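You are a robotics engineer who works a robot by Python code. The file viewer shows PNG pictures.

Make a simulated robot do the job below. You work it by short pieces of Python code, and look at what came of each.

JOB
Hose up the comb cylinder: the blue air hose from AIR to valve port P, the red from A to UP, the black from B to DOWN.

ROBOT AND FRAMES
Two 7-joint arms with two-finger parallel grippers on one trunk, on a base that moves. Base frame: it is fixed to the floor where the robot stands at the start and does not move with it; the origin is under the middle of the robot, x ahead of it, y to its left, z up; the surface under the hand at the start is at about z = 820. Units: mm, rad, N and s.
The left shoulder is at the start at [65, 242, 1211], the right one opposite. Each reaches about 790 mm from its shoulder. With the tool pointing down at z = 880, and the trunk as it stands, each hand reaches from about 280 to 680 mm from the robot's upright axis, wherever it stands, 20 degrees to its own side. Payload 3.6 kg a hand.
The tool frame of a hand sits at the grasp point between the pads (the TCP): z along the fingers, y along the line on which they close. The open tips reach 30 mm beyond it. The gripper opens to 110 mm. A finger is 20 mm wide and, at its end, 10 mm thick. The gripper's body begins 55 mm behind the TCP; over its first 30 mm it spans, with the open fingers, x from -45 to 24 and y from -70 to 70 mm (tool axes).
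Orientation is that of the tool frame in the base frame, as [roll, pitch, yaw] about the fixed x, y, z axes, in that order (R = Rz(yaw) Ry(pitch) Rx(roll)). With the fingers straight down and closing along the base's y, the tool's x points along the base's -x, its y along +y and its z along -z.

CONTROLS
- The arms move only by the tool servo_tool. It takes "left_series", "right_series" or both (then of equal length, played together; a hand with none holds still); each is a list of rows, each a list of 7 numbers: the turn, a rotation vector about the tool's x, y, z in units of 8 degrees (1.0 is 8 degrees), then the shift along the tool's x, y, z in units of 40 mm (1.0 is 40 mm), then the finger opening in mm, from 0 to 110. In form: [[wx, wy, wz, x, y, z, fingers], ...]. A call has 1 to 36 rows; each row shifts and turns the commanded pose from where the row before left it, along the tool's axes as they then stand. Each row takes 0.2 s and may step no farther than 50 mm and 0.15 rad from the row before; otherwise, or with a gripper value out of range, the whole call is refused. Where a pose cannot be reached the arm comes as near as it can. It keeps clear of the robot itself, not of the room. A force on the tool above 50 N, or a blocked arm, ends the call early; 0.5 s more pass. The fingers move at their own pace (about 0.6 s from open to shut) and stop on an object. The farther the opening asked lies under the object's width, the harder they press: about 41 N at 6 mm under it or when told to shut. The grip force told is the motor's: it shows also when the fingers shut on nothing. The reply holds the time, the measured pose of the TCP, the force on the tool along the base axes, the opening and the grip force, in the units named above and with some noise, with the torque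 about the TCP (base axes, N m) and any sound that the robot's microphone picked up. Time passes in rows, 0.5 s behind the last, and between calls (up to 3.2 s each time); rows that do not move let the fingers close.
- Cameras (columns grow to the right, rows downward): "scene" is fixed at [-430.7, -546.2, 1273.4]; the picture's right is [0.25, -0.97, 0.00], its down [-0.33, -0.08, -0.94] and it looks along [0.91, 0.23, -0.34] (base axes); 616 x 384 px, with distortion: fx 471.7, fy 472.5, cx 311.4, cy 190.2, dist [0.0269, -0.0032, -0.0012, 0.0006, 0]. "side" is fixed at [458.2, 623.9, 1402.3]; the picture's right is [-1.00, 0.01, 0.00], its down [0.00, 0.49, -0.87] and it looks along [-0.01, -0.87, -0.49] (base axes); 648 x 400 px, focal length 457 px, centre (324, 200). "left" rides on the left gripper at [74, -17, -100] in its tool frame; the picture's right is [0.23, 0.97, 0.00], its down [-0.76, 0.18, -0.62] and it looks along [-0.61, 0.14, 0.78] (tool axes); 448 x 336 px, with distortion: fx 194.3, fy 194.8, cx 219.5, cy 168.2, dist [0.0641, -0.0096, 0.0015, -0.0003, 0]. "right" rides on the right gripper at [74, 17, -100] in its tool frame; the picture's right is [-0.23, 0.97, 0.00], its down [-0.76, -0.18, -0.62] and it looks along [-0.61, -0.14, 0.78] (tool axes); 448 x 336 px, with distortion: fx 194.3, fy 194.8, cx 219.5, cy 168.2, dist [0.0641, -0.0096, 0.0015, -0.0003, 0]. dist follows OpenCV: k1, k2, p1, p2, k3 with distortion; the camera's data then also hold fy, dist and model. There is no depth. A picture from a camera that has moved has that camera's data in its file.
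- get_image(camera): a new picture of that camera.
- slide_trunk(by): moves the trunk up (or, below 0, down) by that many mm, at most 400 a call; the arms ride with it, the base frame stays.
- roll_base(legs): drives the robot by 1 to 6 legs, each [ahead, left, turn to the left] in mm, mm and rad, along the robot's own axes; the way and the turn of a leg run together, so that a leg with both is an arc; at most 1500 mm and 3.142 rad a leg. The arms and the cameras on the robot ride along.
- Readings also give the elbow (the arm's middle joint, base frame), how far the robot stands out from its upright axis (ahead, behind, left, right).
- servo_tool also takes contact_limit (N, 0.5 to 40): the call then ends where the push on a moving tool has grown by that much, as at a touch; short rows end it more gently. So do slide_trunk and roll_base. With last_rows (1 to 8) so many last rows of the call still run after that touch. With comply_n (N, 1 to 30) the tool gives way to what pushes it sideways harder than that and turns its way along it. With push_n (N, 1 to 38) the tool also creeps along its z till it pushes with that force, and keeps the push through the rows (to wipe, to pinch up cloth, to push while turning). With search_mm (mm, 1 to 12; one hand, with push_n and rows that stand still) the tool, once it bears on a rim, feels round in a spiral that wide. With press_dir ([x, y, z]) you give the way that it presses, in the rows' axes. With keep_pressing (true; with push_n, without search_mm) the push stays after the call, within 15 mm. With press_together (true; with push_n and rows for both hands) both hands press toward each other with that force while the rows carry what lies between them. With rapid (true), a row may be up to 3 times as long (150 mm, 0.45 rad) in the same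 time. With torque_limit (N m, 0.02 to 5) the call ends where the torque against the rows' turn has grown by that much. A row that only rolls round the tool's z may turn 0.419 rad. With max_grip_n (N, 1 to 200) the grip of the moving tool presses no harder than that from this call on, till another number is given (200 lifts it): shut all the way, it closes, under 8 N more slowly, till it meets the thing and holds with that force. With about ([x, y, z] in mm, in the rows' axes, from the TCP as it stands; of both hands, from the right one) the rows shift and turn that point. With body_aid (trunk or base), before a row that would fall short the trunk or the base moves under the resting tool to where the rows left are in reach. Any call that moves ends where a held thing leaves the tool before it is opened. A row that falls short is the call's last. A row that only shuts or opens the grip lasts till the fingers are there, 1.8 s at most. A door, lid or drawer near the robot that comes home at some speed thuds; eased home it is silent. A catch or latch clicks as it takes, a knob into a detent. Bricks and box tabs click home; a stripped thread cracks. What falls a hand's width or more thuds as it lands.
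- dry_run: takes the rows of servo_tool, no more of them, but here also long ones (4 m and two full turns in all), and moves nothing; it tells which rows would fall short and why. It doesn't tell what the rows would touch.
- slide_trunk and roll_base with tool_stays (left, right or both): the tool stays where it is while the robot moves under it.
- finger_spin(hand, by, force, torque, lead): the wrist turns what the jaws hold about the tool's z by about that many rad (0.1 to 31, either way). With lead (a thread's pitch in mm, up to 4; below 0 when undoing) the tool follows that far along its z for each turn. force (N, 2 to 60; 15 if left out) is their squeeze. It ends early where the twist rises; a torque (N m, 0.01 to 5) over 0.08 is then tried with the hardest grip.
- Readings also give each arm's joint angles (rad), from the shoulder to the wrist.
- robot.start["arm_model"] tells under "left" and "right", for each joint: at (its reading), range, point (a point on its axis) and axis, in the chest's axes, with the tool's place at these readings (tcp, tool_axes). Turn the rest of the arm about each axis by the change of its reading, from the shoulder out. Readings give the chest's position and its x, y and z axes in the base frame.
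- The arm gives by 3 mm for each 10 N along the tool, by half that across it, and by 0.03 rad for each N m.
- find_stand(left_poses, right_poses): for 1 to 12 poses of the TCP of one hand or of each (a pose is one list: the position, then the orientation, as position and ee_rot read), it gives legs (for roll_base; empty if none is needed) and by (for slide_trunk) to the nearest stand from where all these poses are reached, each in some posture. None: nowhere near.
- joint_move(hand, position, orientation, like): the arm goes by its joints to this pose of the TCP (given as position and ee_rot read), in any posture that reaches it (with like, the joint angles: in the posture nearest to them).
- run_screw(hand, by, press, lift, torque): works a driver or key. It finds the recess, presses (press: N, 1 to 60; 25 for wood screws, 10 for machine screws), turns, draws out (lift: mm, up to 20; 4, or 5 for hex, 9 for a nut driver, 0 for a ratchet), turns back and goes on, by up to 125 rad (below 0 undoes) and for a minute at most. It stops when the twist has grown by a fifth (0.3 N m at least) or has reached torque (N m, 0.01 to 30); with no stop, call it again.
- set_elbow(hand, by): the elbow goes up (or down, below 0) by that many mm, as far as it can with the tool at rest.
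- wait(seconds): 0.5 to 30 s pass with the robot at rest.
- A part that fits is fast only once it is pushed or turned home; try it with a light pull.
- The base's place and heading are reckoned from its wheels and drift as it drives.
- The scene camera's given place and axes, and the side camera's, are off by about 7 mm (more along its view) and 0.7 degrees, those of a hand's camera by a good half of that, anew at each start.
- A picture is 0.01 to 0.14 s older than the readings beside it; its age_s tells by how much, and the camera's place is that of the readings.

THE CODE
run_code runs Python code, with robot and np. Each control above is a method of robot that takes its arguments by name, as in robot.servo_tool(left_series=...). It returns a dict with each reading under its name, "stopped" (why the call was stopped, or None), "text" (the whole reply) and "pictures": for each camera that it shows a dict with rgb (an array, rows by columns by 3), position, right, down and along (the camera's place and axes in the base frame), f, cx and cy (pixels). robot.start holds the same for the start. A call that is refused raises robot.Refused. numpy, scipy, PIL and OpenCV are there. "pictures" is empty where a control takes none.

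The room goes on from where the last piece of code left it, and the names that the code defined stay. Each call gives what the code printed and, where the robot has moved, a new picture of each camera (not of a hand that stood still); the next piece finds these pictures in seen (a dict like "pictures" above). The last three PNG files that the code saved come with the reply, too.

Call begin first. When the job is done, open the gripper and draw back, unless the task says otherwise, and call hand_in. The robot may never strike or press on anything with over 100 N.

Request:
begin()

```text
The code runs in /workdir/runs/start0.
clock: 0.0
left_position: [409.9, 31.4, 1145.1]
left_ee_rot: [-3.141, 0.0, 3.141]
left_contact_force: [-1.1, -0.1, 0.6]
left_moment: [0.0, 0.01, 0.01]
left_finger_gap: 110.1
left_grip_force: 0.2
left_joint angles: [2.22, 0.311, -1.777, 1.782, 2.587, -1.735, 1.922]
left_elbow: [335.9, 310.8, 1356.7]
right_position: [308.9, -335.6, 1202.0]
right_ee_rot: [-3.141, -0.001, -3.14]
right_contact_force: [-1.6, -0.2, 0.1]
right_moment: [0.02, -0.01, 0.0]
right_finger_gap: 109.9
right_grip_force: 0.0
right_joint angles: [0.318, 2.337, 0.108, 2.224, 2.861, -1.634, 1.023]
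right_elbow: [53.6, -462.1, 1430.5]
trunk travel left (down, up): [-326.0, 437.0]
robot x, y, heading: [-0.7, 0.0, 0.003]
stands out: [466.0, 272.0, 368.0, 543.0]
chest position: [46.3, -0.5, 1212.4]
chest axes: [[0.9921, 0.0, -0.1254], [0.0, 1.0, 0.0001], [0.1254, -0.0001, 0.9921]]
at 0 s; pictures: scene, right, left, side
```

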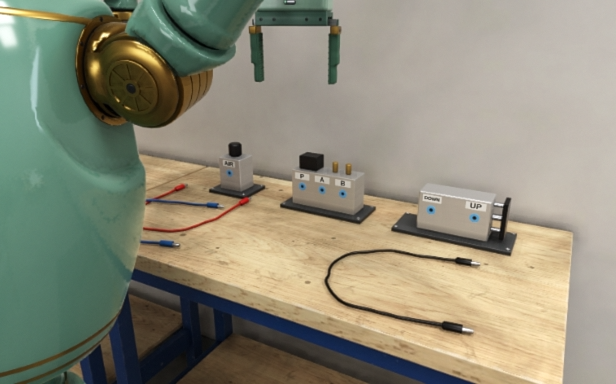

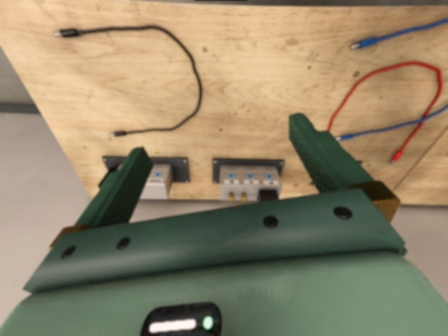

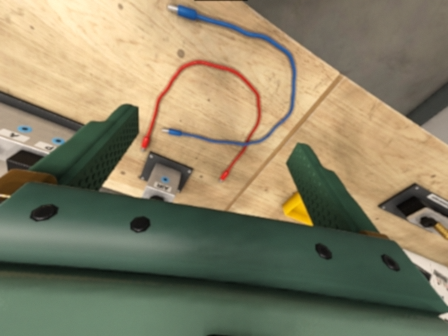

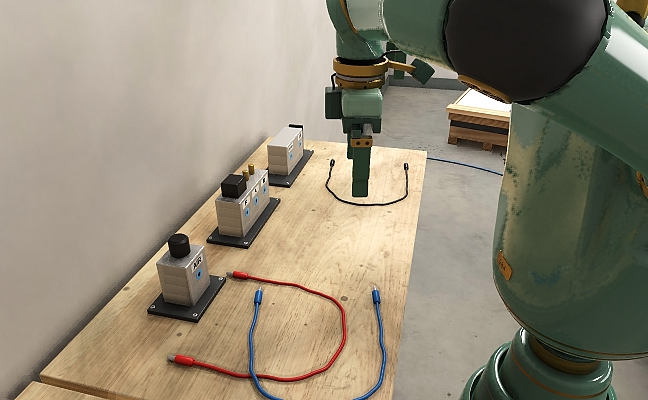

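```python
import numpy as np, cv2, os
from PIL import Image
from scipy.spatial.transform import Rotation as Rot
S=robot.start
print(S.keys())
for k,v in S['pictures'].items():
    print(k,{a:(b if a!='rgb' else b.shape) for a,b in v.items()})
print(S['arm_model'])
print(os.getcwd(), os.listdir('.'))
def save(pic,name,scale=3,box=None):
    im=pic['rgb'] if isinstance(pic,dict) else pic
    if box: im=im[box[1]:box[3],box[0]:box[2]]
    im=cv2.resize(im,None,fx=scale,fy=scale,interpolation=cv2.INTER_CUBIC)
    Image.fromarray(im).save(name)
save(S['pictures']['scene'],'a.png',3,(130,120,600,384))
save(S['pictures']['side'],'b.png',3,(100,100,480,400))
```

```text
dict_keys(['stopped', 'text', 'clock', 'left_position', 'left_ee_rot', 'left_contact_force', 'left_moment', 'left_finger_gap', 'left_grip_force', 'left_joint angles', 'left_elbow', 'right_position', 'right_ee_rot', 'right_contact_force', 'right_moment', 'right_finger_gap', 'right_grip_force', 'right_joint angles', 'right_elbow', 'trunk travel left (down, up)', 'robot x, y, heading', 'stands out', 'chest position', 'chest axes', 'pictures', 'arm_model'])
scene {'position': array([-430.7, -546.2, 1273.4]), 'right': array([ 0.2495, -0.9684,  0.    ]), 'down': array([-0.3252, -0.0838, -0.9419]), 'along': array([ 0.9121,  0.235 , -0.3358]), 'f': 471.7, 'cx': 311.4, 'cy': 190.2, 'fy': 472.5, 'dist': array([ 0.0269, -0.0032, -0.0012,  0.0006,  0.    ]), 'model': 'radial', 'age_s': 0.097, 'rgb': (384, 616, 3)}
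right {'position': array([ 236.3, -318.8, 1303.8]), 'right': array([0.2259, 0.9742, 0.0012]), 'down': array([ 0.7621, -0.1774,  0.6227]), 'along': array([ 0.6069, -0.1398, -0.7825]), 'f': 194.3, 'cx': 219.5, 'cy': 168.2, 'fy': 194.8, 'dist': array([ 0.0641, -0.0096,  0.0015, -0.0003,  0.    ]), 'model': 'radial', 'age_s': 0.099, 'rgb': (336, 448, 3)}
left {'position': array([ 336. ,   14.3, 1244.5]), 'right': array([-2.273e-01,  9.738e-01,  2.000e-04]), 'down': array([0.7618, 0.1778, 0.6231]), 'along': array([ 0.6067,  0.1418, -0.7822]), 'f': 194.3, 'cx': 219.5, 'cy': 168.2, 'fy': 194.8, 'dist': array([ 0.0641, -0.0096,  0.0015, -0.0003,  0.    ]), 'model': 'radial', 'age_s': 0.082, 'rgb': (336, 448, 3)}
side {'position': array([ 458.2,  623.9, 1402.3]), 'right': array([-1.    ,  0.0086,  0.    ]), 'down': array([ 0.0042,  0.4907, -0.8713]), 'along': array([-0.0075, -0.8713, -0.4907]), 'f': 456.8, 'cx': 324.0, 'cy': 200.0, 'age_s': 0.095, 'rgb': (400, 648, 3)}
{'left': {'at': [2.21954, 0.31015, -1.77657, 1.78268, 2.58623, -1.73556, 1.92231], 'range': [[-1.15192, 2.96706], [-0.40143, 2.56563], [-2.56563, 2.56563], [0.03491, 2.51327], [-2.86234, 2.86234], [-2.86234, 2.86234], [-3.00197, 3.00197]], 'point': [[19.5, 173.8, 0.2], [19.5, 241.9, 0.2], [90.5, 270.4, 54.1], [266.7, 309.9, 180.3], [308.4, 223.0, 187.3], [346.4, 31.9, 167.0], [353.2, 31.9, 112.5]], 'axis': [[0.0, -1.0, 0.0001], [-0.6045, 0.0001, 0.7966], [-0.7586, -0.3052, -0.5757], [0.5421, 0.1945, -0.8175], [-0.1939, 0.9756, 0.1035], [-0.8692, 0.2981, 0.3946], [-0.125, 0.0003, 0.9922]], 'slides': [False, False, False, False, False, False, False], 'tcp': [370.1, 31.9, -21.5], 'tool_axes': [[-0.9922, -0.0002, -0.125], [-0.0002, 1.0, -0.0003], [0.125, -0.0003, -0.9922]]}, 'right': {'at': [0.3173, 2.33612, 0.10891, 2.22442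, 2.8599, -1.63433, 1.02241], 'range': [[-1.15192, 2.96706], [-0.40143, 2.56563], [-2.56563, 2.56563], [0.03491, 2.51327], [-2.86234, 2.86234], [-2.86234, 2.86234], [-3.00197, 3.00197]], 'point': [[19.5, -173.5, 0.2], [19.5, -241.5, 0.2], [-0.8, -309.0, 61.9], [-21.2, -464.3, 216.8], [69.5, -433.8, 230.2], [238.3, -336.2, 211.7], [245.2, -336.2, 157.1]], 'axis': [[0.0, -1.0, 0.0001], [-0.95, 0.0, -0.3123], [-0.2164, -0.7211, 0.6582], [-0.3272, 0.6888, 0.647], [0.8619, 0.4982, -0.0946], [0.7965, -0.4505, -0.4033], [0.1259, 0.0006, -0.992]], 'slides': [False, False, False, False, False, False, False], 'tcp': [262.2, -336.1, 23.2], 'tool_axes': [[-0.992, -0.001, -0.1259], [-0.001, 1.0, 0.0005], [0.1259, 0.0006, -0.992]]}}
/workdir/runs/start0 ['now.json', '.link', '.new', '.mark', '.shown', 'printed.txt', 'pics']
at 0 s; pictures: a.png, b.png
```

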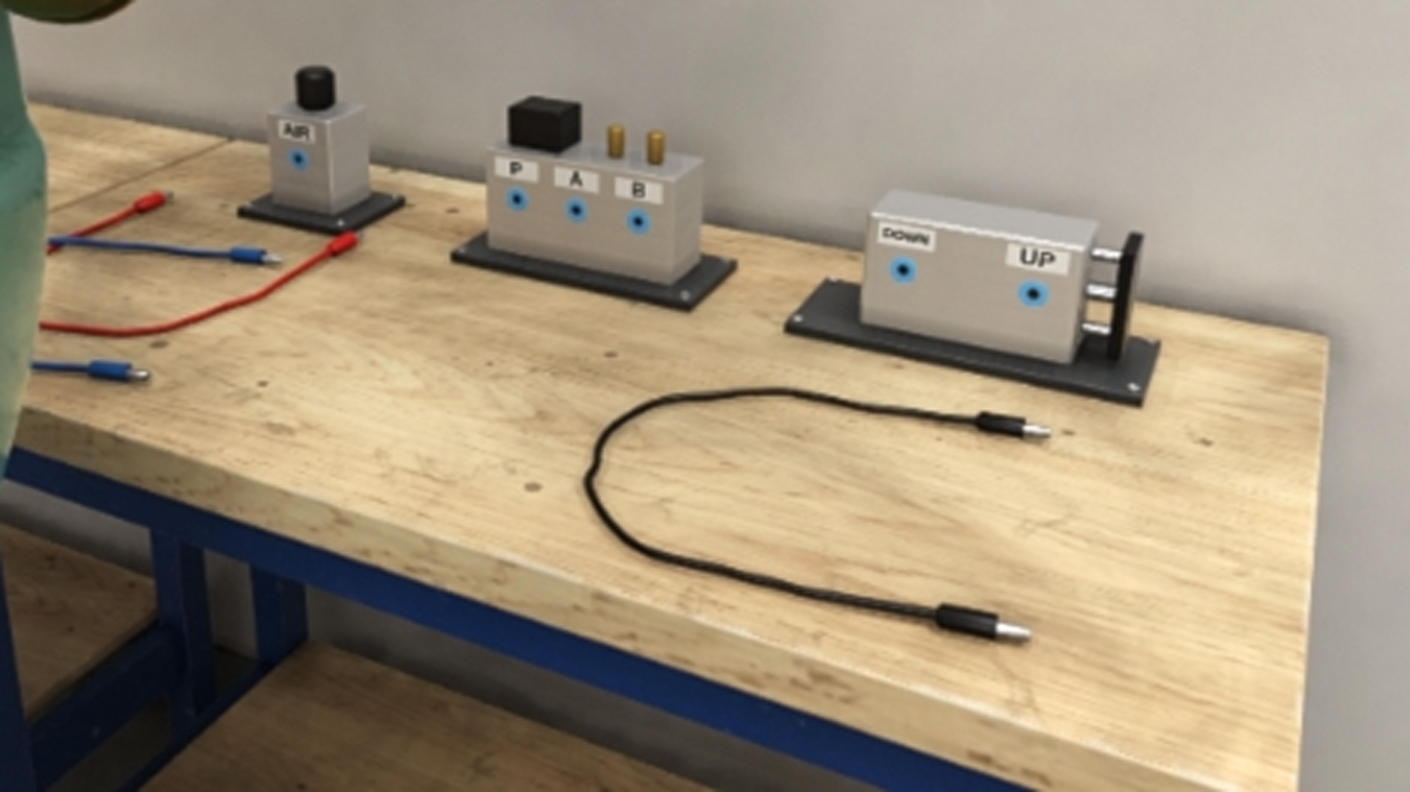

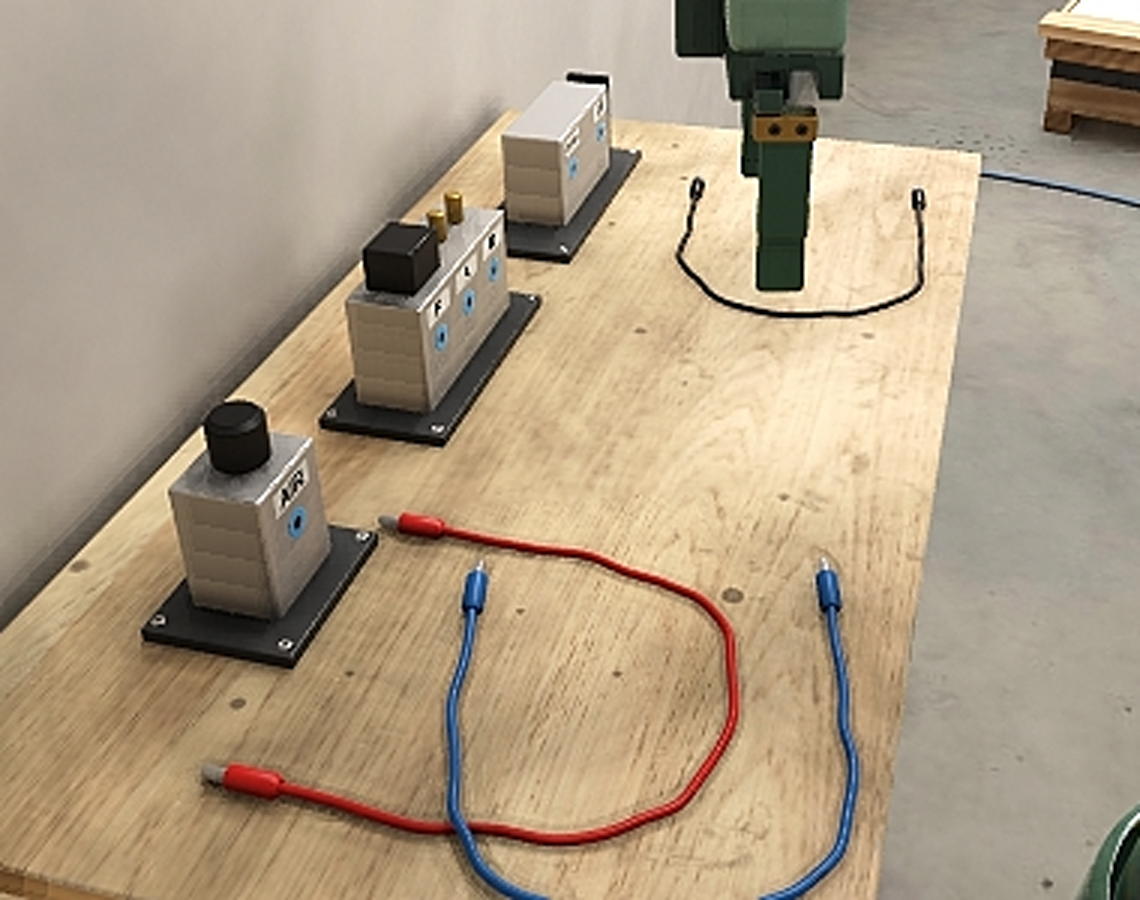

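```python
np.set_printoptions(precision=1,suppress=True,linewidth=160)
def K(p): return np.array([[p['f'],0,p['cx']],[0,p.get('fy',p['f']),p['cy']],[0,0,1.]])
def D(p): return np.array(p.get('dist',np.zeros(5)),float)
def Rc(p):
    M=np.array([p['right'],p['down'],p['along']]).T
    U,_,Vt=np.linalg.svd(M); return U@Vt
def ray(p,u,v):
    x=cv2.undistortPoints(np.array([[[u,v]]],float),K(p),D(p))[0,0]
    d=Rc(p)@np.array([x[0],x[1],1.]); return np.array(p['position'],float),d/np.linalg.norm(d)
def proj(p,P):
    P=np.atleast_2d(np.array(P,float)); Q=(P-p['position'])@Rc(p)
    uv,_=cv2.projectPoints(Q,np.zeros(3),np.zeros(3),K(p),D(p)); return uv[:,0,:].squeeze()
def onz(p,u,v,z):
    o,d=ray(p,u,v); return o+d*(z-o[2])/d[2]
def tri(obs):
    A=np.zeros((3,3));b=np.zeros(3);rs=[]
    for p,u,v in obs:
        o,d=ray(p,u,v);M=np.eye(3)-np.outer(d,d);A+=M;b+=M@o;rs.append((o,M))
    X=np.linalg.solve(A,b); return X,[round(float(np.linalg.norm(M@(X-o))),1) for o,M in rs]
P0=S['pictures']
sc=lambda x,y:(P0['scene'],130+(x+.5)/3-.5,120+(y+.5)/3-.5)
sd=lambda x,y:(P0['side'],100+(x+.5)/3-.5,100+(y+.5)/3-.5)
pts={'AIR':((298,158),(296,522)),'P':((517,199),(441,336)),'A':((576,210),(468,302)),'B':((638,221),(493,270)),'DOWN':((903,269),(572,167)),'UP':((1033,293),(600,132)),
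'red1':((343,242),(421,525)),'red2':((150,203),(251,780)),'blue1':((247,256),(475,591)),'blue2':((110,371),(828,590)),'blk1':((1000,424),(697,188)),'blk2':((967,620),(918,199))}
for k,(a,b) in pts.items(): print(k,*tri([sc(*a),sd(*b)]))
save(P0['left'],'a.png',3);save(P0['right'],'b.png',3)
```

```text
AIR [680.4 -29.  889.7] [5.4, 5.4]
P [ 624.1 -247.7  888.5] [5.6, 5.6]
A [ 610.7 -300.4  887.8] [5.9, 5.9]
B [ 597.2 -353.6  887.7] [6.2, 6.2]
DOWN [ 544.5 -556.9  888.1] [6.1, 6.1]
UP [ 521.6 -643.8  887.7] [6.4, 6.4]
red1 [620.7 -92.6 837. ] [6.3, 6.3]
red2 [676.2 119.9 836.9] [4.2, 4.2]
blue1 [576.6 -25.6 836.4] [4.1, 4.1]
blue2 [359.2 -26.1 833.9] [3.3, 3.3]
blk1 [ 425.8 -623.7  834.8] [5.7, 5.7]
blk2 [ 209.5 -598.8  832.9] [5.3, 5.3]
at 0 s; pictures: a.png, b.png
```

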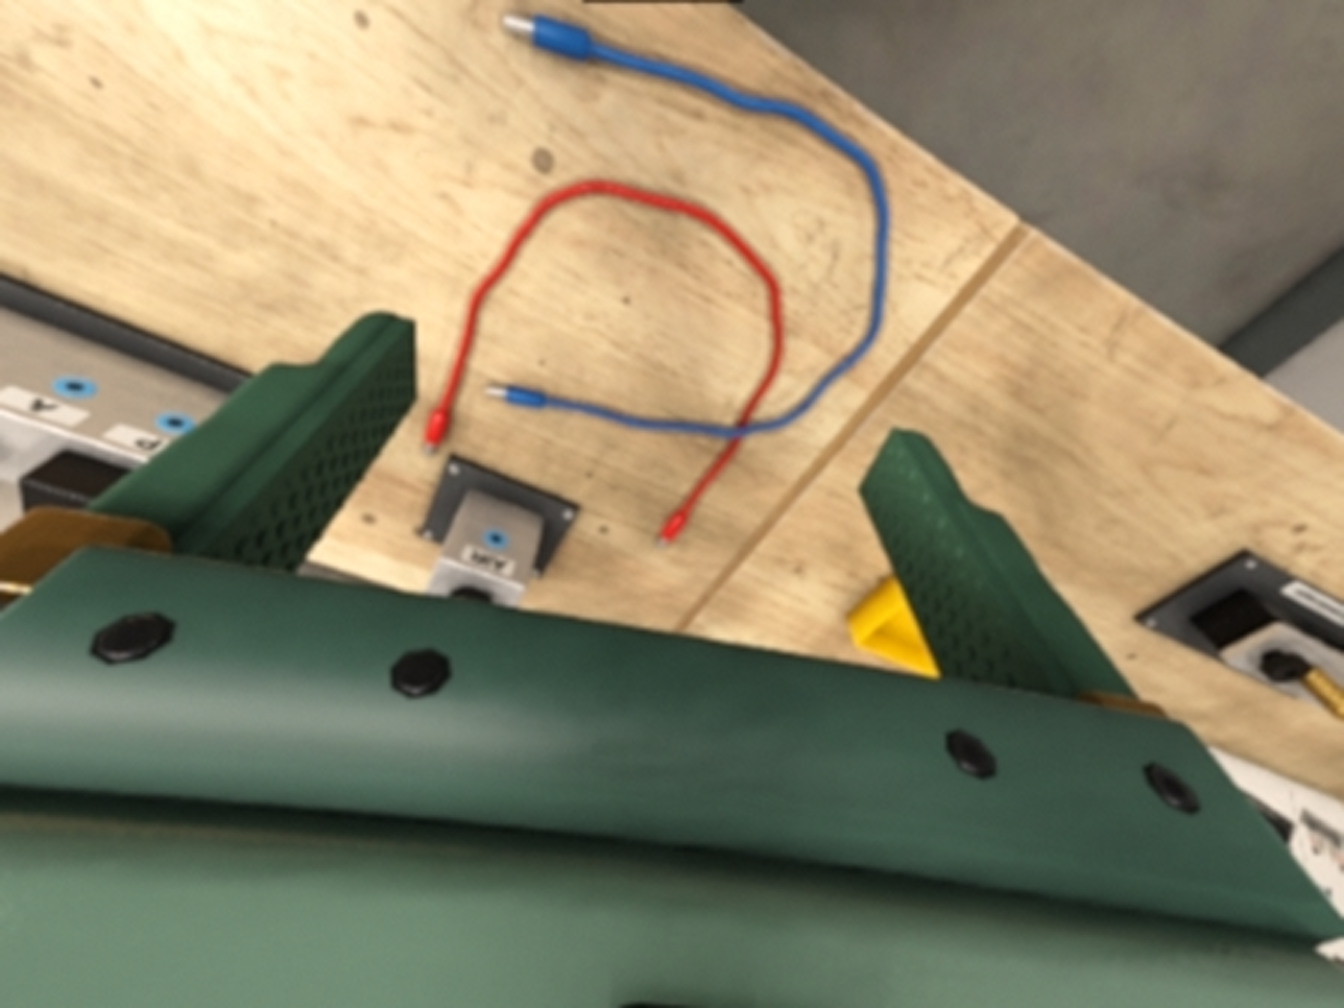

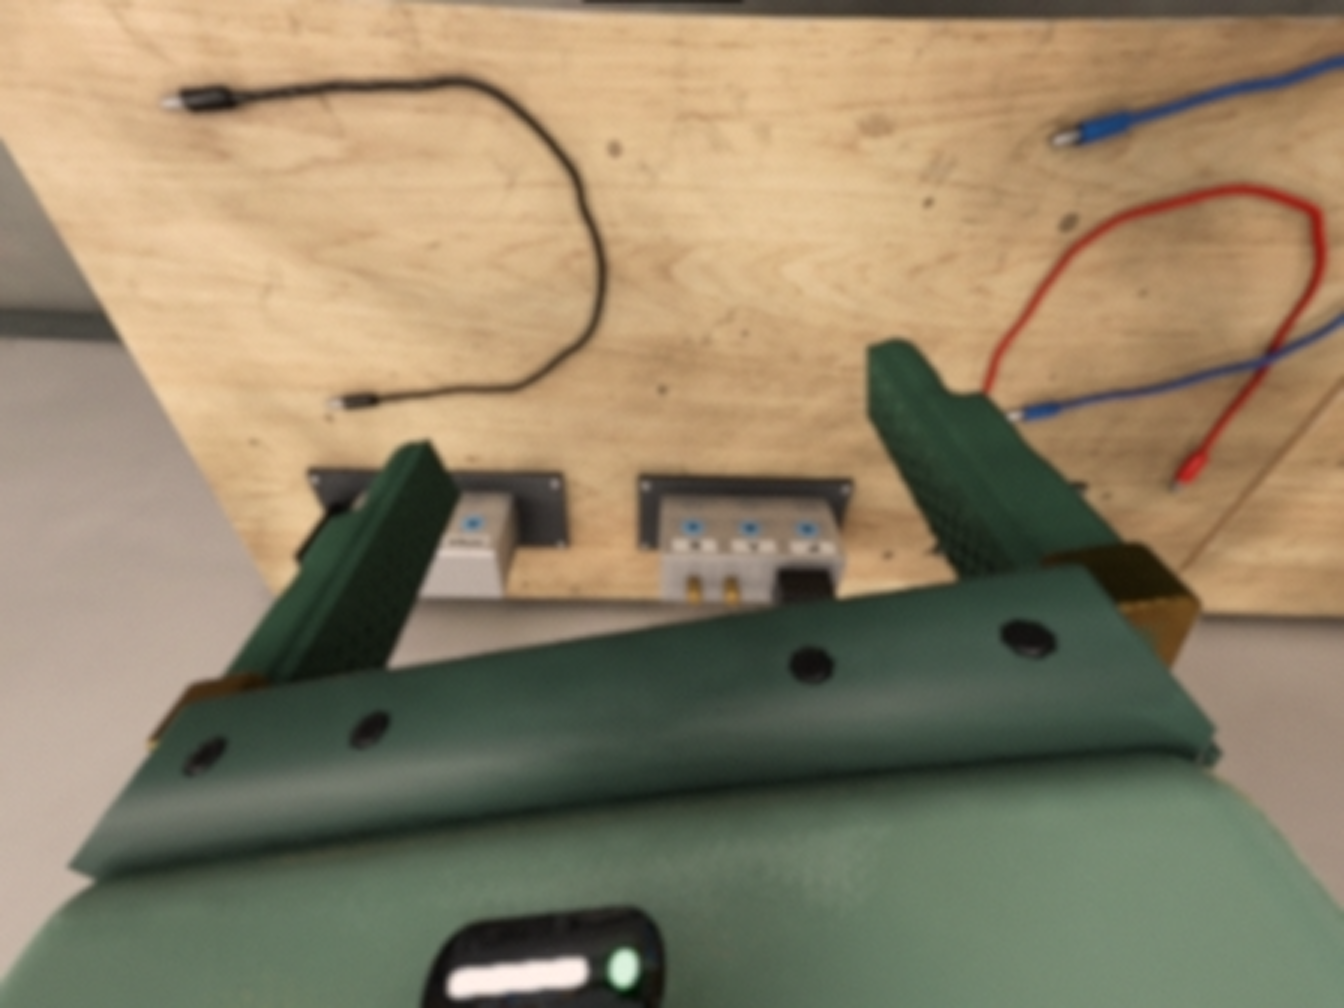

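```python
YAW=np.radians(-14.3)
N=np.array([np.cos(YAW),np.sin(YAW),0]);T=np.array([-np.sin(YAW),np.cos(YAW),0]);Z=np.array([0,0,1.])
def W(n,t,z): return n*N+t*T+z*Z
def B(p): return np.array([p@N,p@T,p[2]])
def Rtool(yaw,tilt):
    # fingers down, leaning ahead (direction yaw) by tilt; degrees
    y,t=np.radians(yaw),np.radians(tilt)
    f=np.array([np.cos(y),np.sin(y),0]);z=np.sin(t)*f-np.cos(t)*Z;x=-np.cos(t)*f-np.sin(t)*Z
    return np.array([x,np.cross(z,x),z]).T
last=dict(S)
grip={'left':110,'right':110}
def upd(r):
    global last
    last.update({k:v for k,v in r.items() if k!='pictures'}); return r
def pose(h,r=None):
    r=r or last
    return np.array(r[h+'_position'],float),Rot.from_euler('xyz',r[h+'_ee_rot']).as_matrix()
def rows_to(p0,R0,p1,R1,g,step=25,astep=0.1,n=None):
    rv=Rot.from_matrix(R0.T@R1).as_rotvec()
    n=n or max(1,int(np.ceil(max(np.linalg.norm(p1-p0)/step,np.linalg.norm(rv)/astep))))
    rows=[];R=R0.copy()
    for i in range(n):
        rows.append(list(rv/n/np.radians(8))+list(R.T@(p1-p0)/n/40)+[g])
        R=R@Rot.from_rotvec(rv/n).as_matrix()
    return [[float(x) for x in r] for r in rows]
def dry(h,wps):
    p,R=pose(h);rows=[]
    for q,Q in wps:
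        rows+=rows_to(p,R,q,Q,grip[h],step=49,astep=0.145);p,R=q,Q
    print(len(rows),robot.dry_run(**{h+'_series':rows[:36]})['text'])
for nm,(u,v) in {'FR':(1297,790),'BR':(1328,338),'F1':(30,415),'F2':(1100,755)}.items():
    print(nm,B(onz(*sc(u,v),820)))
for nm,(u,v) in {'FR':(981,155),'BR':(510,110),'F':(882,890),'B':(0,635),'seam':(0,865)}.items():
    print(nm,B(onz(*sd(u,v),820)))
dry('left',[(W(600,140,920),Rtool(-14.3,20)),(W(640,140,900),Rtool(-14.3,20))])
dry('right',[(W(600,-140,920),Rtool(-14.3,20)),(W(640,-140,900),Rtool(-14.3,20))])
dry('right',[(W(600,-495,920),Rtool(-14.3,20)),(W(640,-495,900),Rtool(-14.3,20))])
dry('left',[(W(565,118,950),Rtool(-90,20)),(W(565,118,850),Rtool(-90,20))])
```

```text
FR [ 324.7 -681.7  820. ]
BR [ 867.  -681.2  820. ]
F1 [304.2  85.  820. ]
F2 [ 305.5 -602.8  820. ]
FR [ 293.1 -673.4  820. ]
BR [ 825.7 -676.5  820. ]
F [296.3 261.6 820. ]
B [833.5 210.2 820. ]
seam [726.4 352.4 820. ]
8 every row is in reach
9 every row is in reach
10 every row is in reach
15 every row is in reach
at 0 s; pictures: scene, side
```

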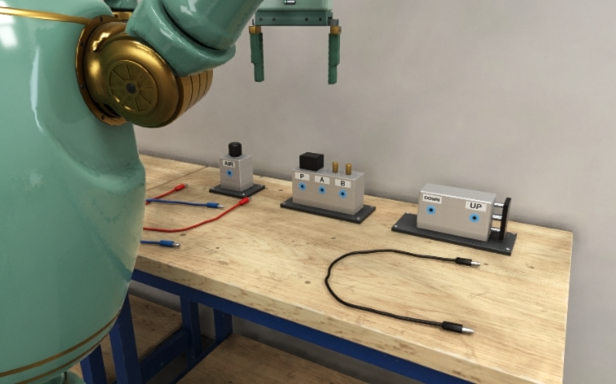

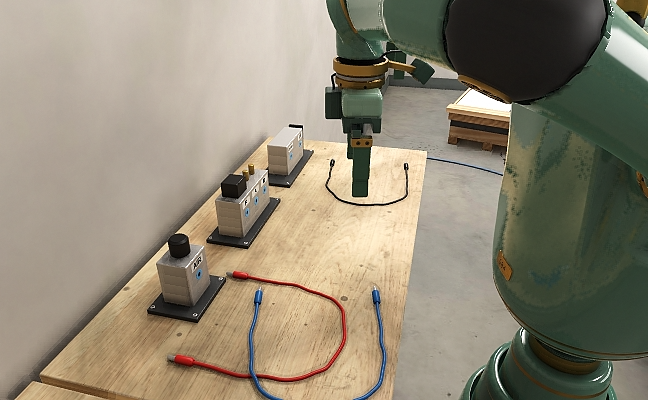

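```python
def brief(r,h):
    p,R=pose(h,r)
    yaw=np.degrees(np.arctan2(-R[0,1],R[1,1])); tilt=np.degrees(np.arcsin(np.clip(-R[2,0],-1,1))); roll=np.degrees(np.arcsin(R[2,1]))
    print(h,'ntz',B(p),'yaw %.2f tilt %.2f roll %.2f'%(yaw,tilt,roll),'F(ntz)',B(np.array(r[h+'_contact_force'])),'gap',r[h+'_finger_gap'],'gf',r[h+'_grip_force'],'stop',r['stopped'])
    for l in r['text'].split('\n'):
        if any(w in l.lower() for w in ('sound','heard','click','thud','short','note','microphone')): print('   >>',l)
def go(h,wps,g=None,step=25,astep=0.1,quiet=False,hold=0,**kw):
    if isinstance(wps,tuple): wps=[wps]
    if g is not None: grip[h]=g
    p,R=pose(h);rows=[]
    for q,Q in wps:
        rows+=rows_to(p,R,np.array(q,float),Q,grip[h],step,astep);p,R=np.array(q,float),Q
    rows+=[[0,0,0,0,0,0,grip[h]]]*hold
    while rows:
        r=upd(robot.servo_tool(**{h+'_series':rows[:36]},**kw));rows=rows[36:]
        if r['stopped']: break
    if not quiet: brief(r,h)
    return r
shots=[]
def snap(h,tag=''):
    r=robot.get_image(camera=h)
    upd(r);p=dict(r['pictures'][h]);p['tag']=tag;p['cam']=h
    if h in('left','right') and h+'_position' in r: p['pose']=pose(h,r)
    shots.append(p);return p
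r=go('right',[(W(480,-160,1050),Rtool(-14.3,20)),(W(560,-140,930),Rtool(-14.3,20))])
print(r['text'])
r2=robot.get_image(camera='right');print(r2.keys());print(r2['text'])
```

```text
right ntz [ 561.1 -142.2  931.3] yaw -14.34 tilt 20.00 roll 0.35 F(ntz) [ 0.8 -0.9  0.9] gap 109.9 gf 0.0 stop None
clock: 3.6
left_position: [409.6, 31.4, 1145.4]
left_ee_rot: [-3.141, 0.0, 3.141]
left_contact_force: [0.4, -0.2, 0.4]
left_moment: [0.02, 0.02, -0.02]
left_finger_gap: 110.1
left_grip_force: 0.0
left_joint angles: [2.213, 0.311, -1.778, 1.784, 2.58, -1.731, 1.92]
left_elbow: [334.9, 310.3, 1359.7]
right_position: [508.6, -276.4, 931.3]
right_ee_rot: [3.135, 0.349, 2.889]
right_contact_force: [0.5, -1.1, 0.9]
right_moment: [0.01, 0.02, 0.03]
right_finger_gap: 109.9
right_grip_force: 0.0
right_joint angles: [-1.0, 2.463, 0.593, 1.909, 1.489, -0.897, 1.819]
right_elbow: [304.1, -426.9, 1300.2]
right joints allow a turn about the tool's z of: [1.222, -4.712]
trunk travel left (down, up): [-326.0, 437.0]
robot x, y, heading: [-0.7, 0.0, 0.003]
stands out: [543.0, 272.0, 368.0, 503.0]
chest position: [45.0, -0.4, 1215.0]
chest axes: [[0.9924, 0.0, -0.1231], [0.0, 1.0, 0.0002], [0.1231, -0.0002, 0.9924]]
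dict_keys(['stopped', 'text', 'taken', 'pictures'])
taken
at 4 s; pictures: scene, right, side
```

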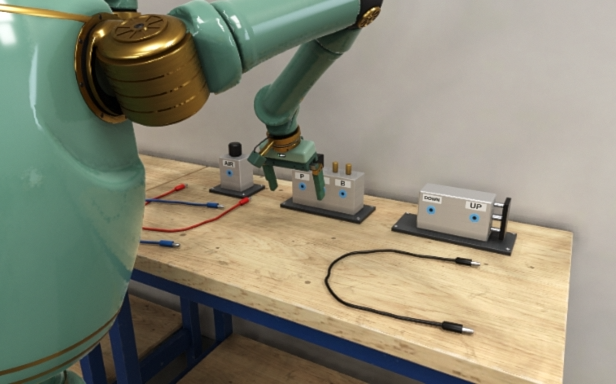

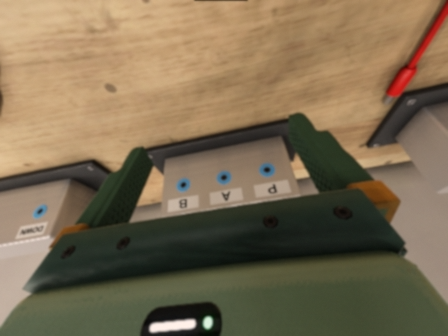

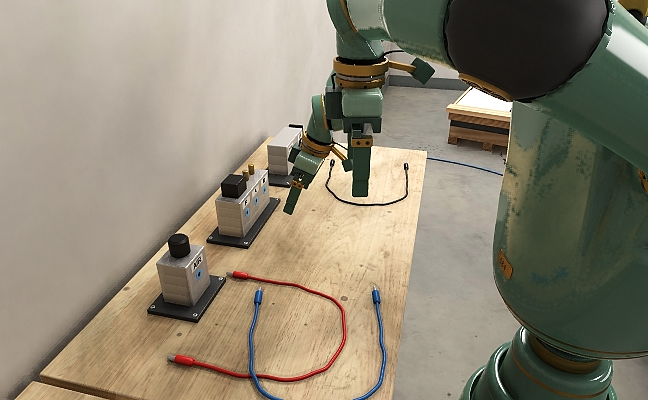

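```python
print(r['pictures'].keys())
def snap(h,tag=''):
    r=robot.get_image(camera=h)
    p=dict(r['pictures'][h]);p['tag']=tag;p['cam']=h
    if h in('left','right'): p['pose']=pose(h)
    shots.append(p);return p
def RT(yaw,tilt,roll=0):
    y=np.radians(yaw);f=np.array([np.cos(y),np.sin(y),0])
    return Rot.from_rotvec(f*np.radians(roll)).as_matrix()@Rtool(yaw,tilt)
views=[(560,-140,930,-14.3,20,0),(600,-140,910,-14.3,25,0),(620,-140,900,-14.3,30,0),(600,-110,920,-40,25,0),(600,-180,920,10,25,0),(580,-140,960,-14.3,40,0),(600,-140,990,-14.3,20,0),(590,-140,920,-14.3,30,15),(590,-140,920,-14.3,30,-15)]
for v in views:
    go('right',(W(*v[:3]),RT(*v[3:])),hold=2)
    snap('right','cal')
def sheet(ps,name,cols=3,scale=1):
    ims=[cv2.resize(p['rgb'] if isinstance(p,dict) else p,None,fx=scale,fy=scale,interpolation=cv2.INTER_CUBIC) for p in ps]
    while len(ims)%cols: ims.append(np.zeros_like(ims[0]))
    Image.fromarray(np.vstack([np.hstack(ims[i:i+cols]) for i in range(0,len(ims),cols)])).save(name)
sheet(shots[-9:],'a.png')
save(shots[-7],'b.png',5,(100,80,340,240))
np.set_printoptions(precision=4)
for p in shots[-9:-6]:
    q,R=p['pose'];print(R.T@(p['position']-q),(R.T@Rc(p)).T.ravel())
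np.set_printoptions(precision=1)
```

```text
dict_keys([])
right ntz [ 559.2 -138.9  930.4] yaw -14.35 tilt 20.23 roll -0.14 F(ntz) [-0.2 -0.5  0.6] gap 109.9 gf 0.0 stop None
right ntz [ 600.8 -140.4  911.2] yaw -14.42 tilt 24.69 roll -0.13 F(ntz) [-0.3  0.8 -0.2] gap 109.9 gf 0.1 stop None
right ntz [ 617.7 -138.2  898.1] yaw -14.14 tilt 30.25 roll 0.28 F(ntz) [-0.1  0.2  0.3] gap 109.9 gf 0.1 stop None
right ntz [ 609.7 -126.5  910.1] yaw -27.01 tilt 27.62 roll 0.23 F(ntz) [-0.2 -0.  -0.7] gap 109.9 gf 0.0 stop None
   >> right hand out of reach, approached as far as the arm can: row 3 (row 3: joint 1, 2 at its end (1 is at the shoulder); short by 4.0 mm and 0.052 rad)
right ntz [ 599.5 -179.7  920.9] yaw 9.89 tilt 25.10 roll 0.24 F(ntz) [ 0.2  0.6 -0.3] gap 109.9 gf 0.1 stop None
right ntz [ 581.6 -140.1  960.8] yaw -14.20 tilt 39.94 roll -0.16 F(ntz) [-0.2 -0.1  0.6] gap 109.9 gf 0.1 stop None
right ntz [ 598.1 -140.   989.2] yaw -14.14 tilt 20.05 roll -0.19 F(ntz) [-0.4 -0.6 -0.1] gap 109.9 gf 0.1 stop None
right ntz [ 590.4 -139.2  918.8] yaw -14.33 tilt 28.93 roll 15.17 F(ntz) [ 0.4  0.2 -0.6] gap 109.9 gf 0.2 stop None
right ntz [ 590.4 -140.1  920.1] yaw -14.26 tilt 28.82 roll -14.94 F(ntz) [ 0.5 -0.3  0.1] gap 109.9 gf 0.0 stop None
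[ 72.0732  17.8979 -99.6021] [-0.2292  0.9734 -0.0002 -0.761  -0.1793 -0.6234 -0.6069 -0.1427  0.7819]
[ 74.1417  19.1196 -98.7512] [-0.227   0.9739  0.0021 -0.7609 -0.176  -0.6246 -0.6079 -0.1434  0.781 ]
[ 72.5451  17.2575 -99.8669] [-0.2267  0.974   0.0015 -0.7627 -0.1766 -0.6221 -0.6056 -0.1422  0.7829]
at 16 s; pictures: scene, right, side, a.png, b.png
```

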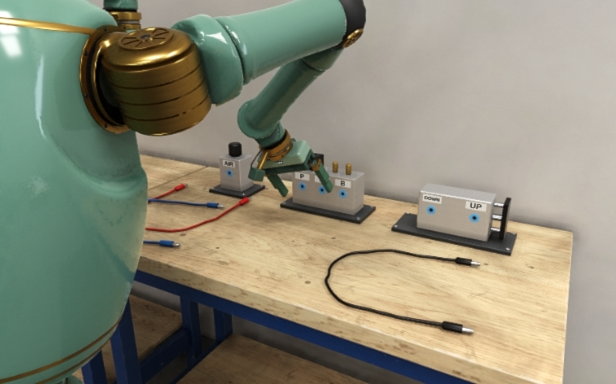

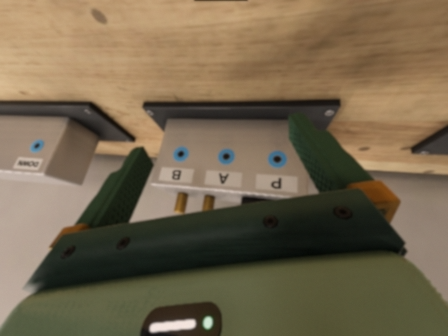

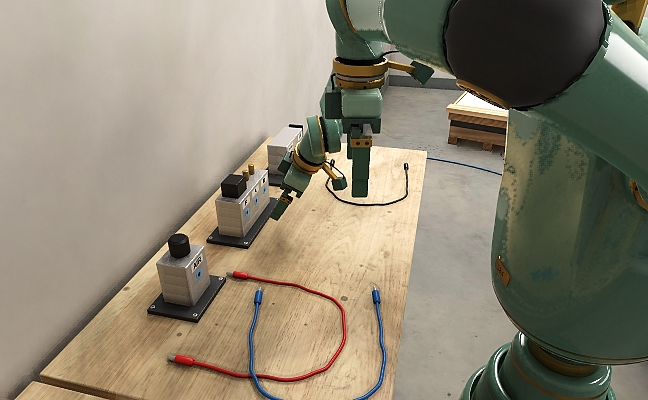

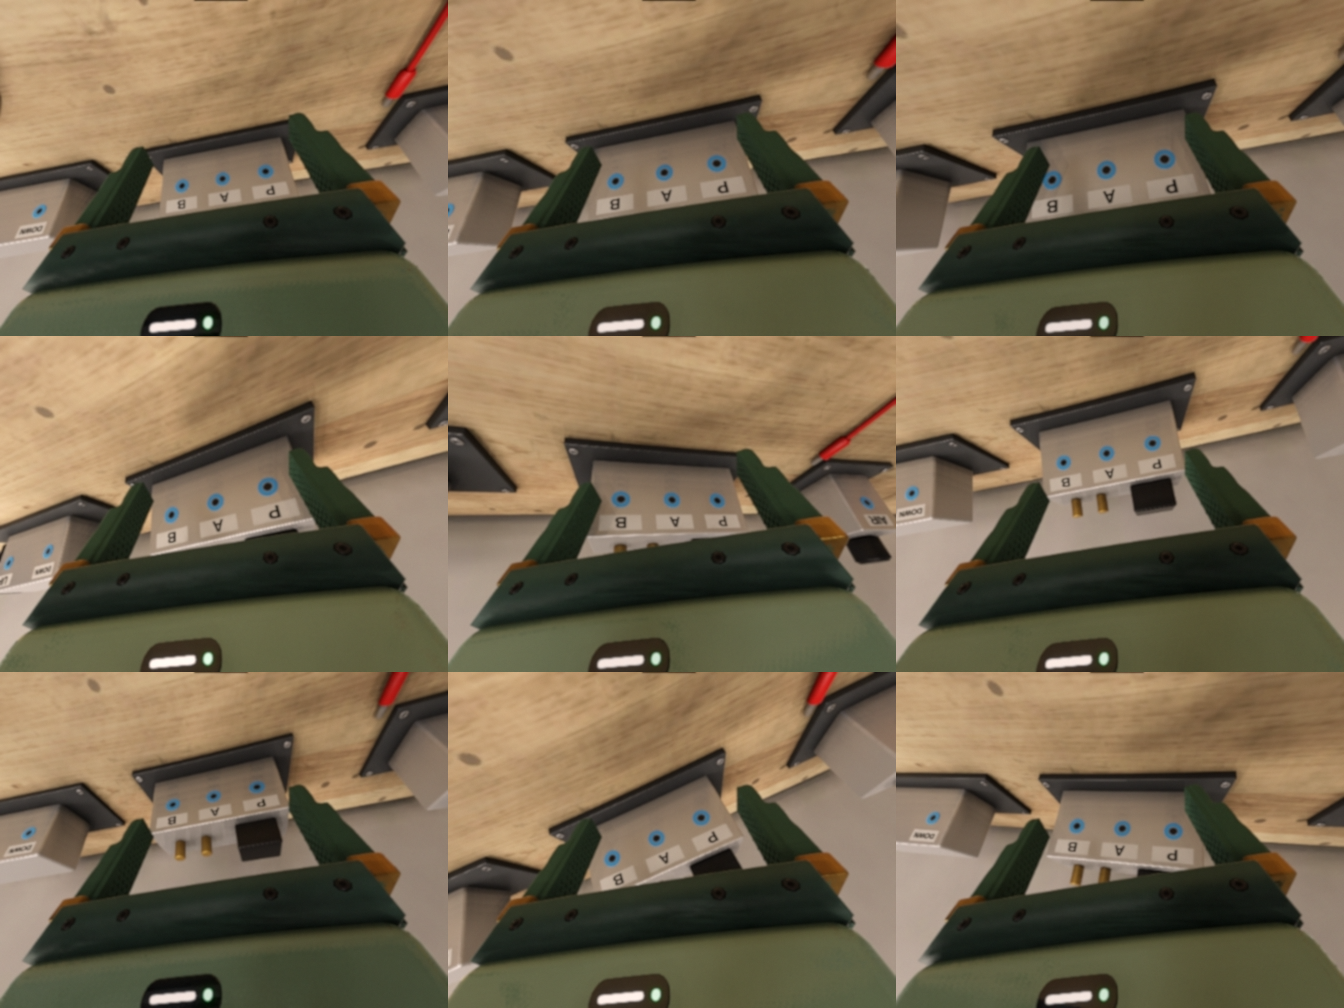

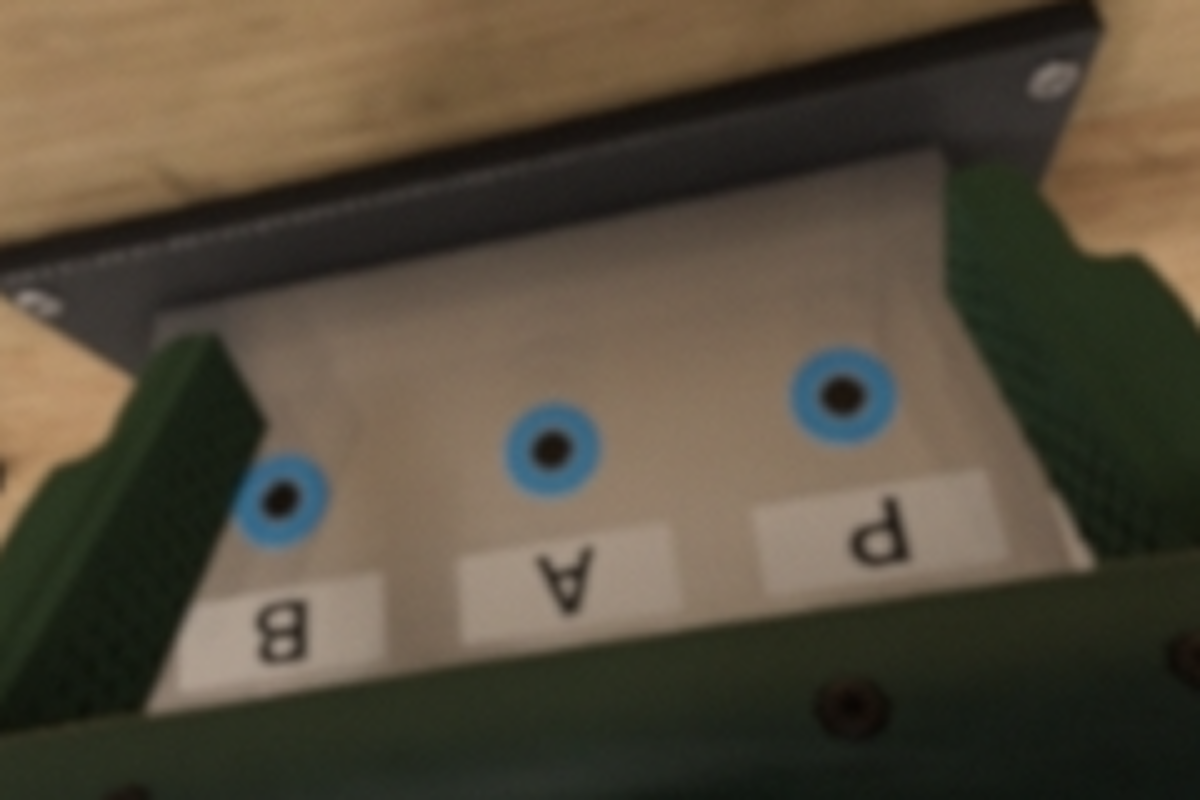

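```python
np.set_printoptions(precision=2)
ps=[robot.get_image(camera='right')['pictures']['right'] for i in range(6)]
for p in ps: print(p['position'],p['along']*100,p['age_s'])
for i in range(5):
    r=upd(robot.wait(seconds=0.5));print(r['right_position'],r['right_ee_rot'],r['right_joint angles'],r['chest position'],r['robot x, y, heading'])
def rings(p,amin=15):
    im=p['rgb'].astype(float)
    im4=cv2.resize(im,None,fx=4,fy=4,interpolation=cv2.INTER_CUBIC)
    b=(im4[...,2]-im4[...,0])/(im4.sum(2)+30)
    m=(b>0.03).astype(np.uint8)
    cs,_=cv2.findContours(m,cv2.RETR_EXTERNAL,cv2.CHAIN_APPROX_NONE);out=[]
    for c in cs:
        a=cv2.contourArea(c)/16
        if a<amin or a>1500: continue
        (x,y),(w,h),an=cv2.fitEllipse(c)
        fill=a/(np.pi*w*h/64)
        mm=np.zeros_like(m);cv2.drawContours(mm,[c],-1,1,-1)
        if b[mm>0].max()<0.1 or abs(fill-1)>0.04: continue
        out.append(((x+.5)/4-.5,(y+.5)/4-.5,w/4,h/4))
    return np.array(out)
PORT={'AIR':W(666,140,885),'P':W(666,-86,885),'A':W(666,-140,885),'B':W(666,-195,885),'DOWN':W(665,-405,885),'UP':W(664,-495,885)}
def match(p,tol=14):
    rs=rings(p);o={}
    for k,X in PORT.items():
        if (X-p['position'])@p['along']<20 or not len(rs): continue
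        d=np.linalg.norm(rs[:,:2]-proj(p,X),axis=1)
        if d.min()<tol: o[k]=rs[d.argmin()]
    return o
M=[match(p) for p in shots]
for k in PORT:
    ob=[(p,*m[k][:2]) for p,m in zip(shots,M) if k in m]
    if len(ob)>1:
        X,e=tri(ob);print(k,B(X),e)
```

```text
[ 435.9 -226.5  964.5] [ 83.16 -45.03 -32.52] 0.079
[ 435.9 -226.5  964.5] [ 83.16 -45.03 -32.52] 0.079
[ 435.9 -226.5  964.5] [ 83.16 -45.03 -32.52] 0.079
[ 435.9 -226.5  964.5] [ 83.16 -45.03 -32.52] 0.079
[ 435.9 -226.5  964.5] [ 83.16 -45.03 -32.52] 0.079
[ 435.9 -226.5  964.5] [ 83.16 -45.03 -32.52] 0.079
[537.1, -281.5, 920.3] [-2.845, 0.503, 3.04] [-1.087, 2.564, 0.677, 1.861, 1.391, -1.251, 2.018] [48.7, 0.4, 1202.1] [-0.7, 0.0, 0.003]
[537.0, -281.5, 920.4] [-2.845, 0.503, 3.04] [-1.087, 2.564, 0.677, 1.861, 1.391, -1.251, 2.018] [48.2, 0.3, 1202.4] [-0.7, 0.0, 0.003]
[537.0, -281.5, 920.4] [-2.845, 0.503, 3.04] [-1.087, 2.564, 0.677, 1.861, 1.391, -1.251, 2.018] [48.2, 0.3, 1202.4] [-0.7, 0.0, 0.003]
[537.0, -281.5, 920.4] [-2.845, 0.503, 3.04] [-1.087, 2.564, 0.677, 1.861, 1.391, -1.251, 2.018] [48.2, 0.3, 1202.4] [-0.7, 0.0, 0.003]
[537.0, -281.5, 920.4] [-2.845, 0.503, 3.04] [-1.087, 2.564, 0.677, 1.861, 1.391, -1.251, 2.018] [48.2, 0.3, 1202.4] [-0.7, 0.0, 0.003]
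P [ 672.11 -100.98  880.79] [0.4, 0.4]
A [ 671.01 -155.23  881.01] [0.3, 0.3, 0.5, 0.7, 0.6, 1.3, 0.7]
B [ 670.82 -209.48  880.83] [0.4, 0.6, 1.2, 0.6, 0.5, 0.7, 1.3, 0.8]
DOWN [ 669.8  -416.02  881.36] [0.1, 0.8, 0.3, 0.4, 0.8]
at 19 s; pictures: scene, side
```

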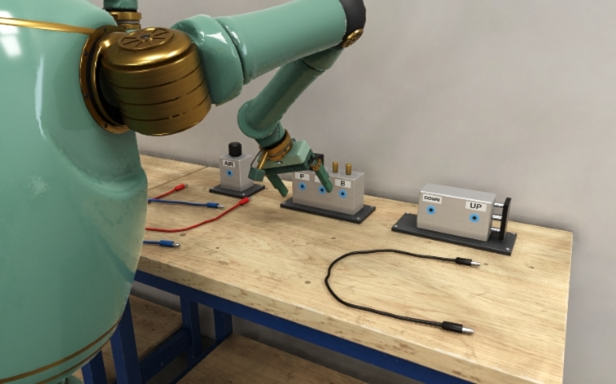

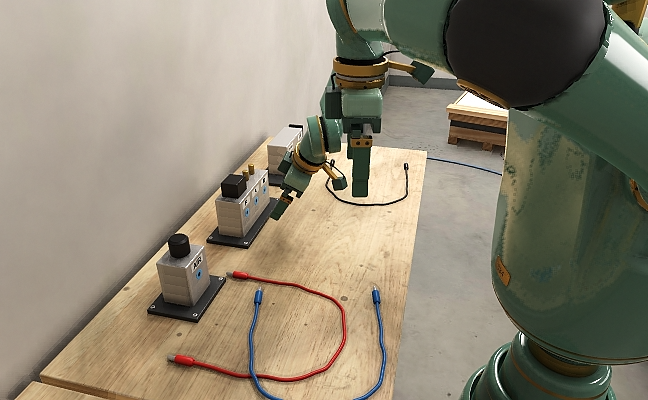

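```python
from scipy.optimize import least_squares
PORT={'AIR':W(671,126,881),'P':W(671,-101,881),'A':W(671,-155,881),'B':W(671,-209.5,881),'DOWN':W(670,-416,881),'UP':W(670,-506,881)}
def ortho(M):
    U,_,Vt=np.linalg.svd(M); return U@Vt
MR={'right':ortho(np.array([[-0.2273,0.9738,0],[-0.7618,-0.1778,-0.6231],[-0.6067,-0.1418,0.7822]]).T),'left':ortho(np.array([[0.2273,0.9738,0],[-0.7618,0.1778,-0.6231],[-0.6067,0.1418,0.7822]]).T)}
MP={'right':np.array([74,17,-100.]),'left':np.array([74,-17,-100.])}
for p in shots:
    q,R=p['pose'];print(R.T@(p['position']-q)-MP['right'],np.degrees(Rot.from_matrix(MR['right'].T@R.T@Rc(p)).as_rotvec()))
def toolpose(p,w):
    h=p['cam'];q1,R1=p['pose']
    R2=Rc(p)@MR[h].T;q2=p['position']-R2@MP[h]
    return q1*(1-w)+q2*w, R1@Rot.from_rotvec(w*Rot.from_matrix(R1.T@R2).as_rotvec()).as_matrix()
def campic(p,x,w):
    h=p['cam'];q,R=toolpose(p,w);C=R@Rot.from_rotvec(x[3:6]).as_matrix()@MR[h]
    o=dict(p);o['position']=q+R@(MP[h]+x[:3]);o['right'],o['down'],o['along']=C.T;return o
M=[match(p) for p in shots]
print([list(m) for m in M])
names=['P','A','B','DOWN']
for w in (0,0.5,1):
    def res(x):
        e=[]
        for p,m in zip(shots,M):
            c=campic(p,x,w)
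            for i,k in enumerate(names):
                if k in m: e+=list(proj(c,x[6+3*i:9+3*i])-m[k][:2])
        return np.r_[e,x[:3]/4*0.5,x[3:6]/0.007*0.5]
    s=least_squares(res,np.r_[np.zeros(6),np.concatenate([PORT[k] for k in names])])
    print(w,'rms',np.sqrt(np.mean(s.fun[:-6]**2)),s.x[:3],np.degrees(s.x[3:6]),[B(s.x[6+3*i:9+3*i]) for i in range(4)])
```

```text
[-1.93  0.9   0.4 ] [-0.03 -0.06  0.09]
[0.14 2.12 1.25] [-0.11 -0.08 -0.09]
[-1.45  0.26  0.13] [ 0.07 -0.04 -0.08]
[-1.23  0.25 -1.42] [ 0.08 -0.03 -0.01]
[-0.95 -0.22  0.71] [-0.08  0.13 -0.05]
[0.65 0.2  0.93] [-0.08 -0.05 -0.07]
[-1.39  0.72  0.62] [-0.01  0.04 -0.  ]
[-1.33  0.71 -0.37] [ 0.02 -0.09  0.11]
[-1.95 -1.03  0.58] [-0.07  0.12  0.05]
[['P', 'A', 'B', 'DOWN'], ['P', 'A', 'B'], ['P', 'A', 'B'], ['P', 'A', 'B', 'DOWN', 'UP'], ['AIR', 'P', 'A', 'B'], ['P', 'A', 'B', 'DOWN'], ['P', 'A', 'B', 'DOWN'], ['P', 'A', 'B'], ['P', 'A', 'B', 'DOWN']]
0 rms 0.6043582491072699 [ 0.5   3.86 -2.45] [ 0.28  0.12 -0.18] [array([671.61, -97.97, 880.25]), array([ 671.11, -152.83,  880.77]), array([ 670.35, -207.58,  881.37]), array([ 671.56, -419.96,  881.43])]
0.5 rms 0.3789284909377567 [-0.81  3.88 -1.36] [0.14 0.26 0.01] [array([671.78, -97.94, 880.62]), array([ 671.22, -152.28,  880.92]), array([ 670.43, -206.53,  881.28]), array([ 671.21, -417.09,  880.64])]
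1 rms 0.3370591577597824 [-1.87  3.92 -0.36] [0.01 0.38 0.19] [array([672.  , -97.86, 880.88]), array([ 671.35, -151.75,  880.98]), array([ 670.53, -205.57,  881.13]), array([ 670.78, -414.38,  879.89])]
at 19 s; pictures: none, as the robot has not moved
```

```python
n0=len(shots)
views=[(560,-300,980,-14.3,25,0),(600,-416,920,-14.3,25,0),(590,-460,960,-14.3,35,0),(610,-506,910,-14.3,25,0),(590,-430,940,-45,30,0),(590,-500,930,10,30,0)]
for v in views:
    go('right',(W(*v[:3]),RT(*v[3:])),hold=2)
    snap('right','cal')
sheet(shots[n0:],'a.png')
dry('right',[(W(560,-490,950),RT(-50,20)),(W(566,-490,900),RT(-104,20)),(W(566,-490,845),RT(-104,20))])
dry('right',[(W(450,-490,950),RT(-50,20)),(W(351,-520,900),RT(-104,20)),(W(351,-520,845),RT(-104,20))])
print(last['right_joint angles'])
```

```text
right ntz [ 560.19 -299.31  982.1 ] yaw -14.35 tilt 25.44 roll -0.34 F(ntz) [-0.27  0.24 -0.4 ] gap 109.9 gf 0.2 stop None
right ntz [ 600.43 -416.29  918.1 ] yaw -14.30 tilt 25.04 roll 0.13 F(ntz) [-0.85 -0.32  0.1 ] gap 109.9 gf 0.0 stop None
right ntz [ 590.2  -459.56  959.6 ] yaw -14.52 tilt 34.61 roll 0.26 F(ntz) [-0.13  0.9   0.4 ] gap 109.9 gf 0.1 stop None
right ntz [ 607.87 -505.83  909.7 ] yaw -14.03 tilt 24.92 roll -0.03 F(ntz) [-0.75 -0.29 -0.2 ] gap 109.9 gf 0.0 stop None
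right ntz [ 591.93 -430.33  940.9 ] yaw -44.97 tilt 30.31 roll -0.13 F(ntz) [ 0.61 -0.77  0.9 ] gap 109.9 gf 0.1 stop None
right ntz [ 590.36 -501.11  929.3 ] yaw 9.93 tilt 29.97 roll 0.08 F(ntz) [-0.24  0.14  0.5 ] gap 109.9 gf 0.1 stop None
17 every row is in reach
17 every row is in reach
[-0.649, 1.676, 0.251, 1.307, 2.361, -0.745, -0.492]
at 29 s; pictures: scene, right, side, a.png
```

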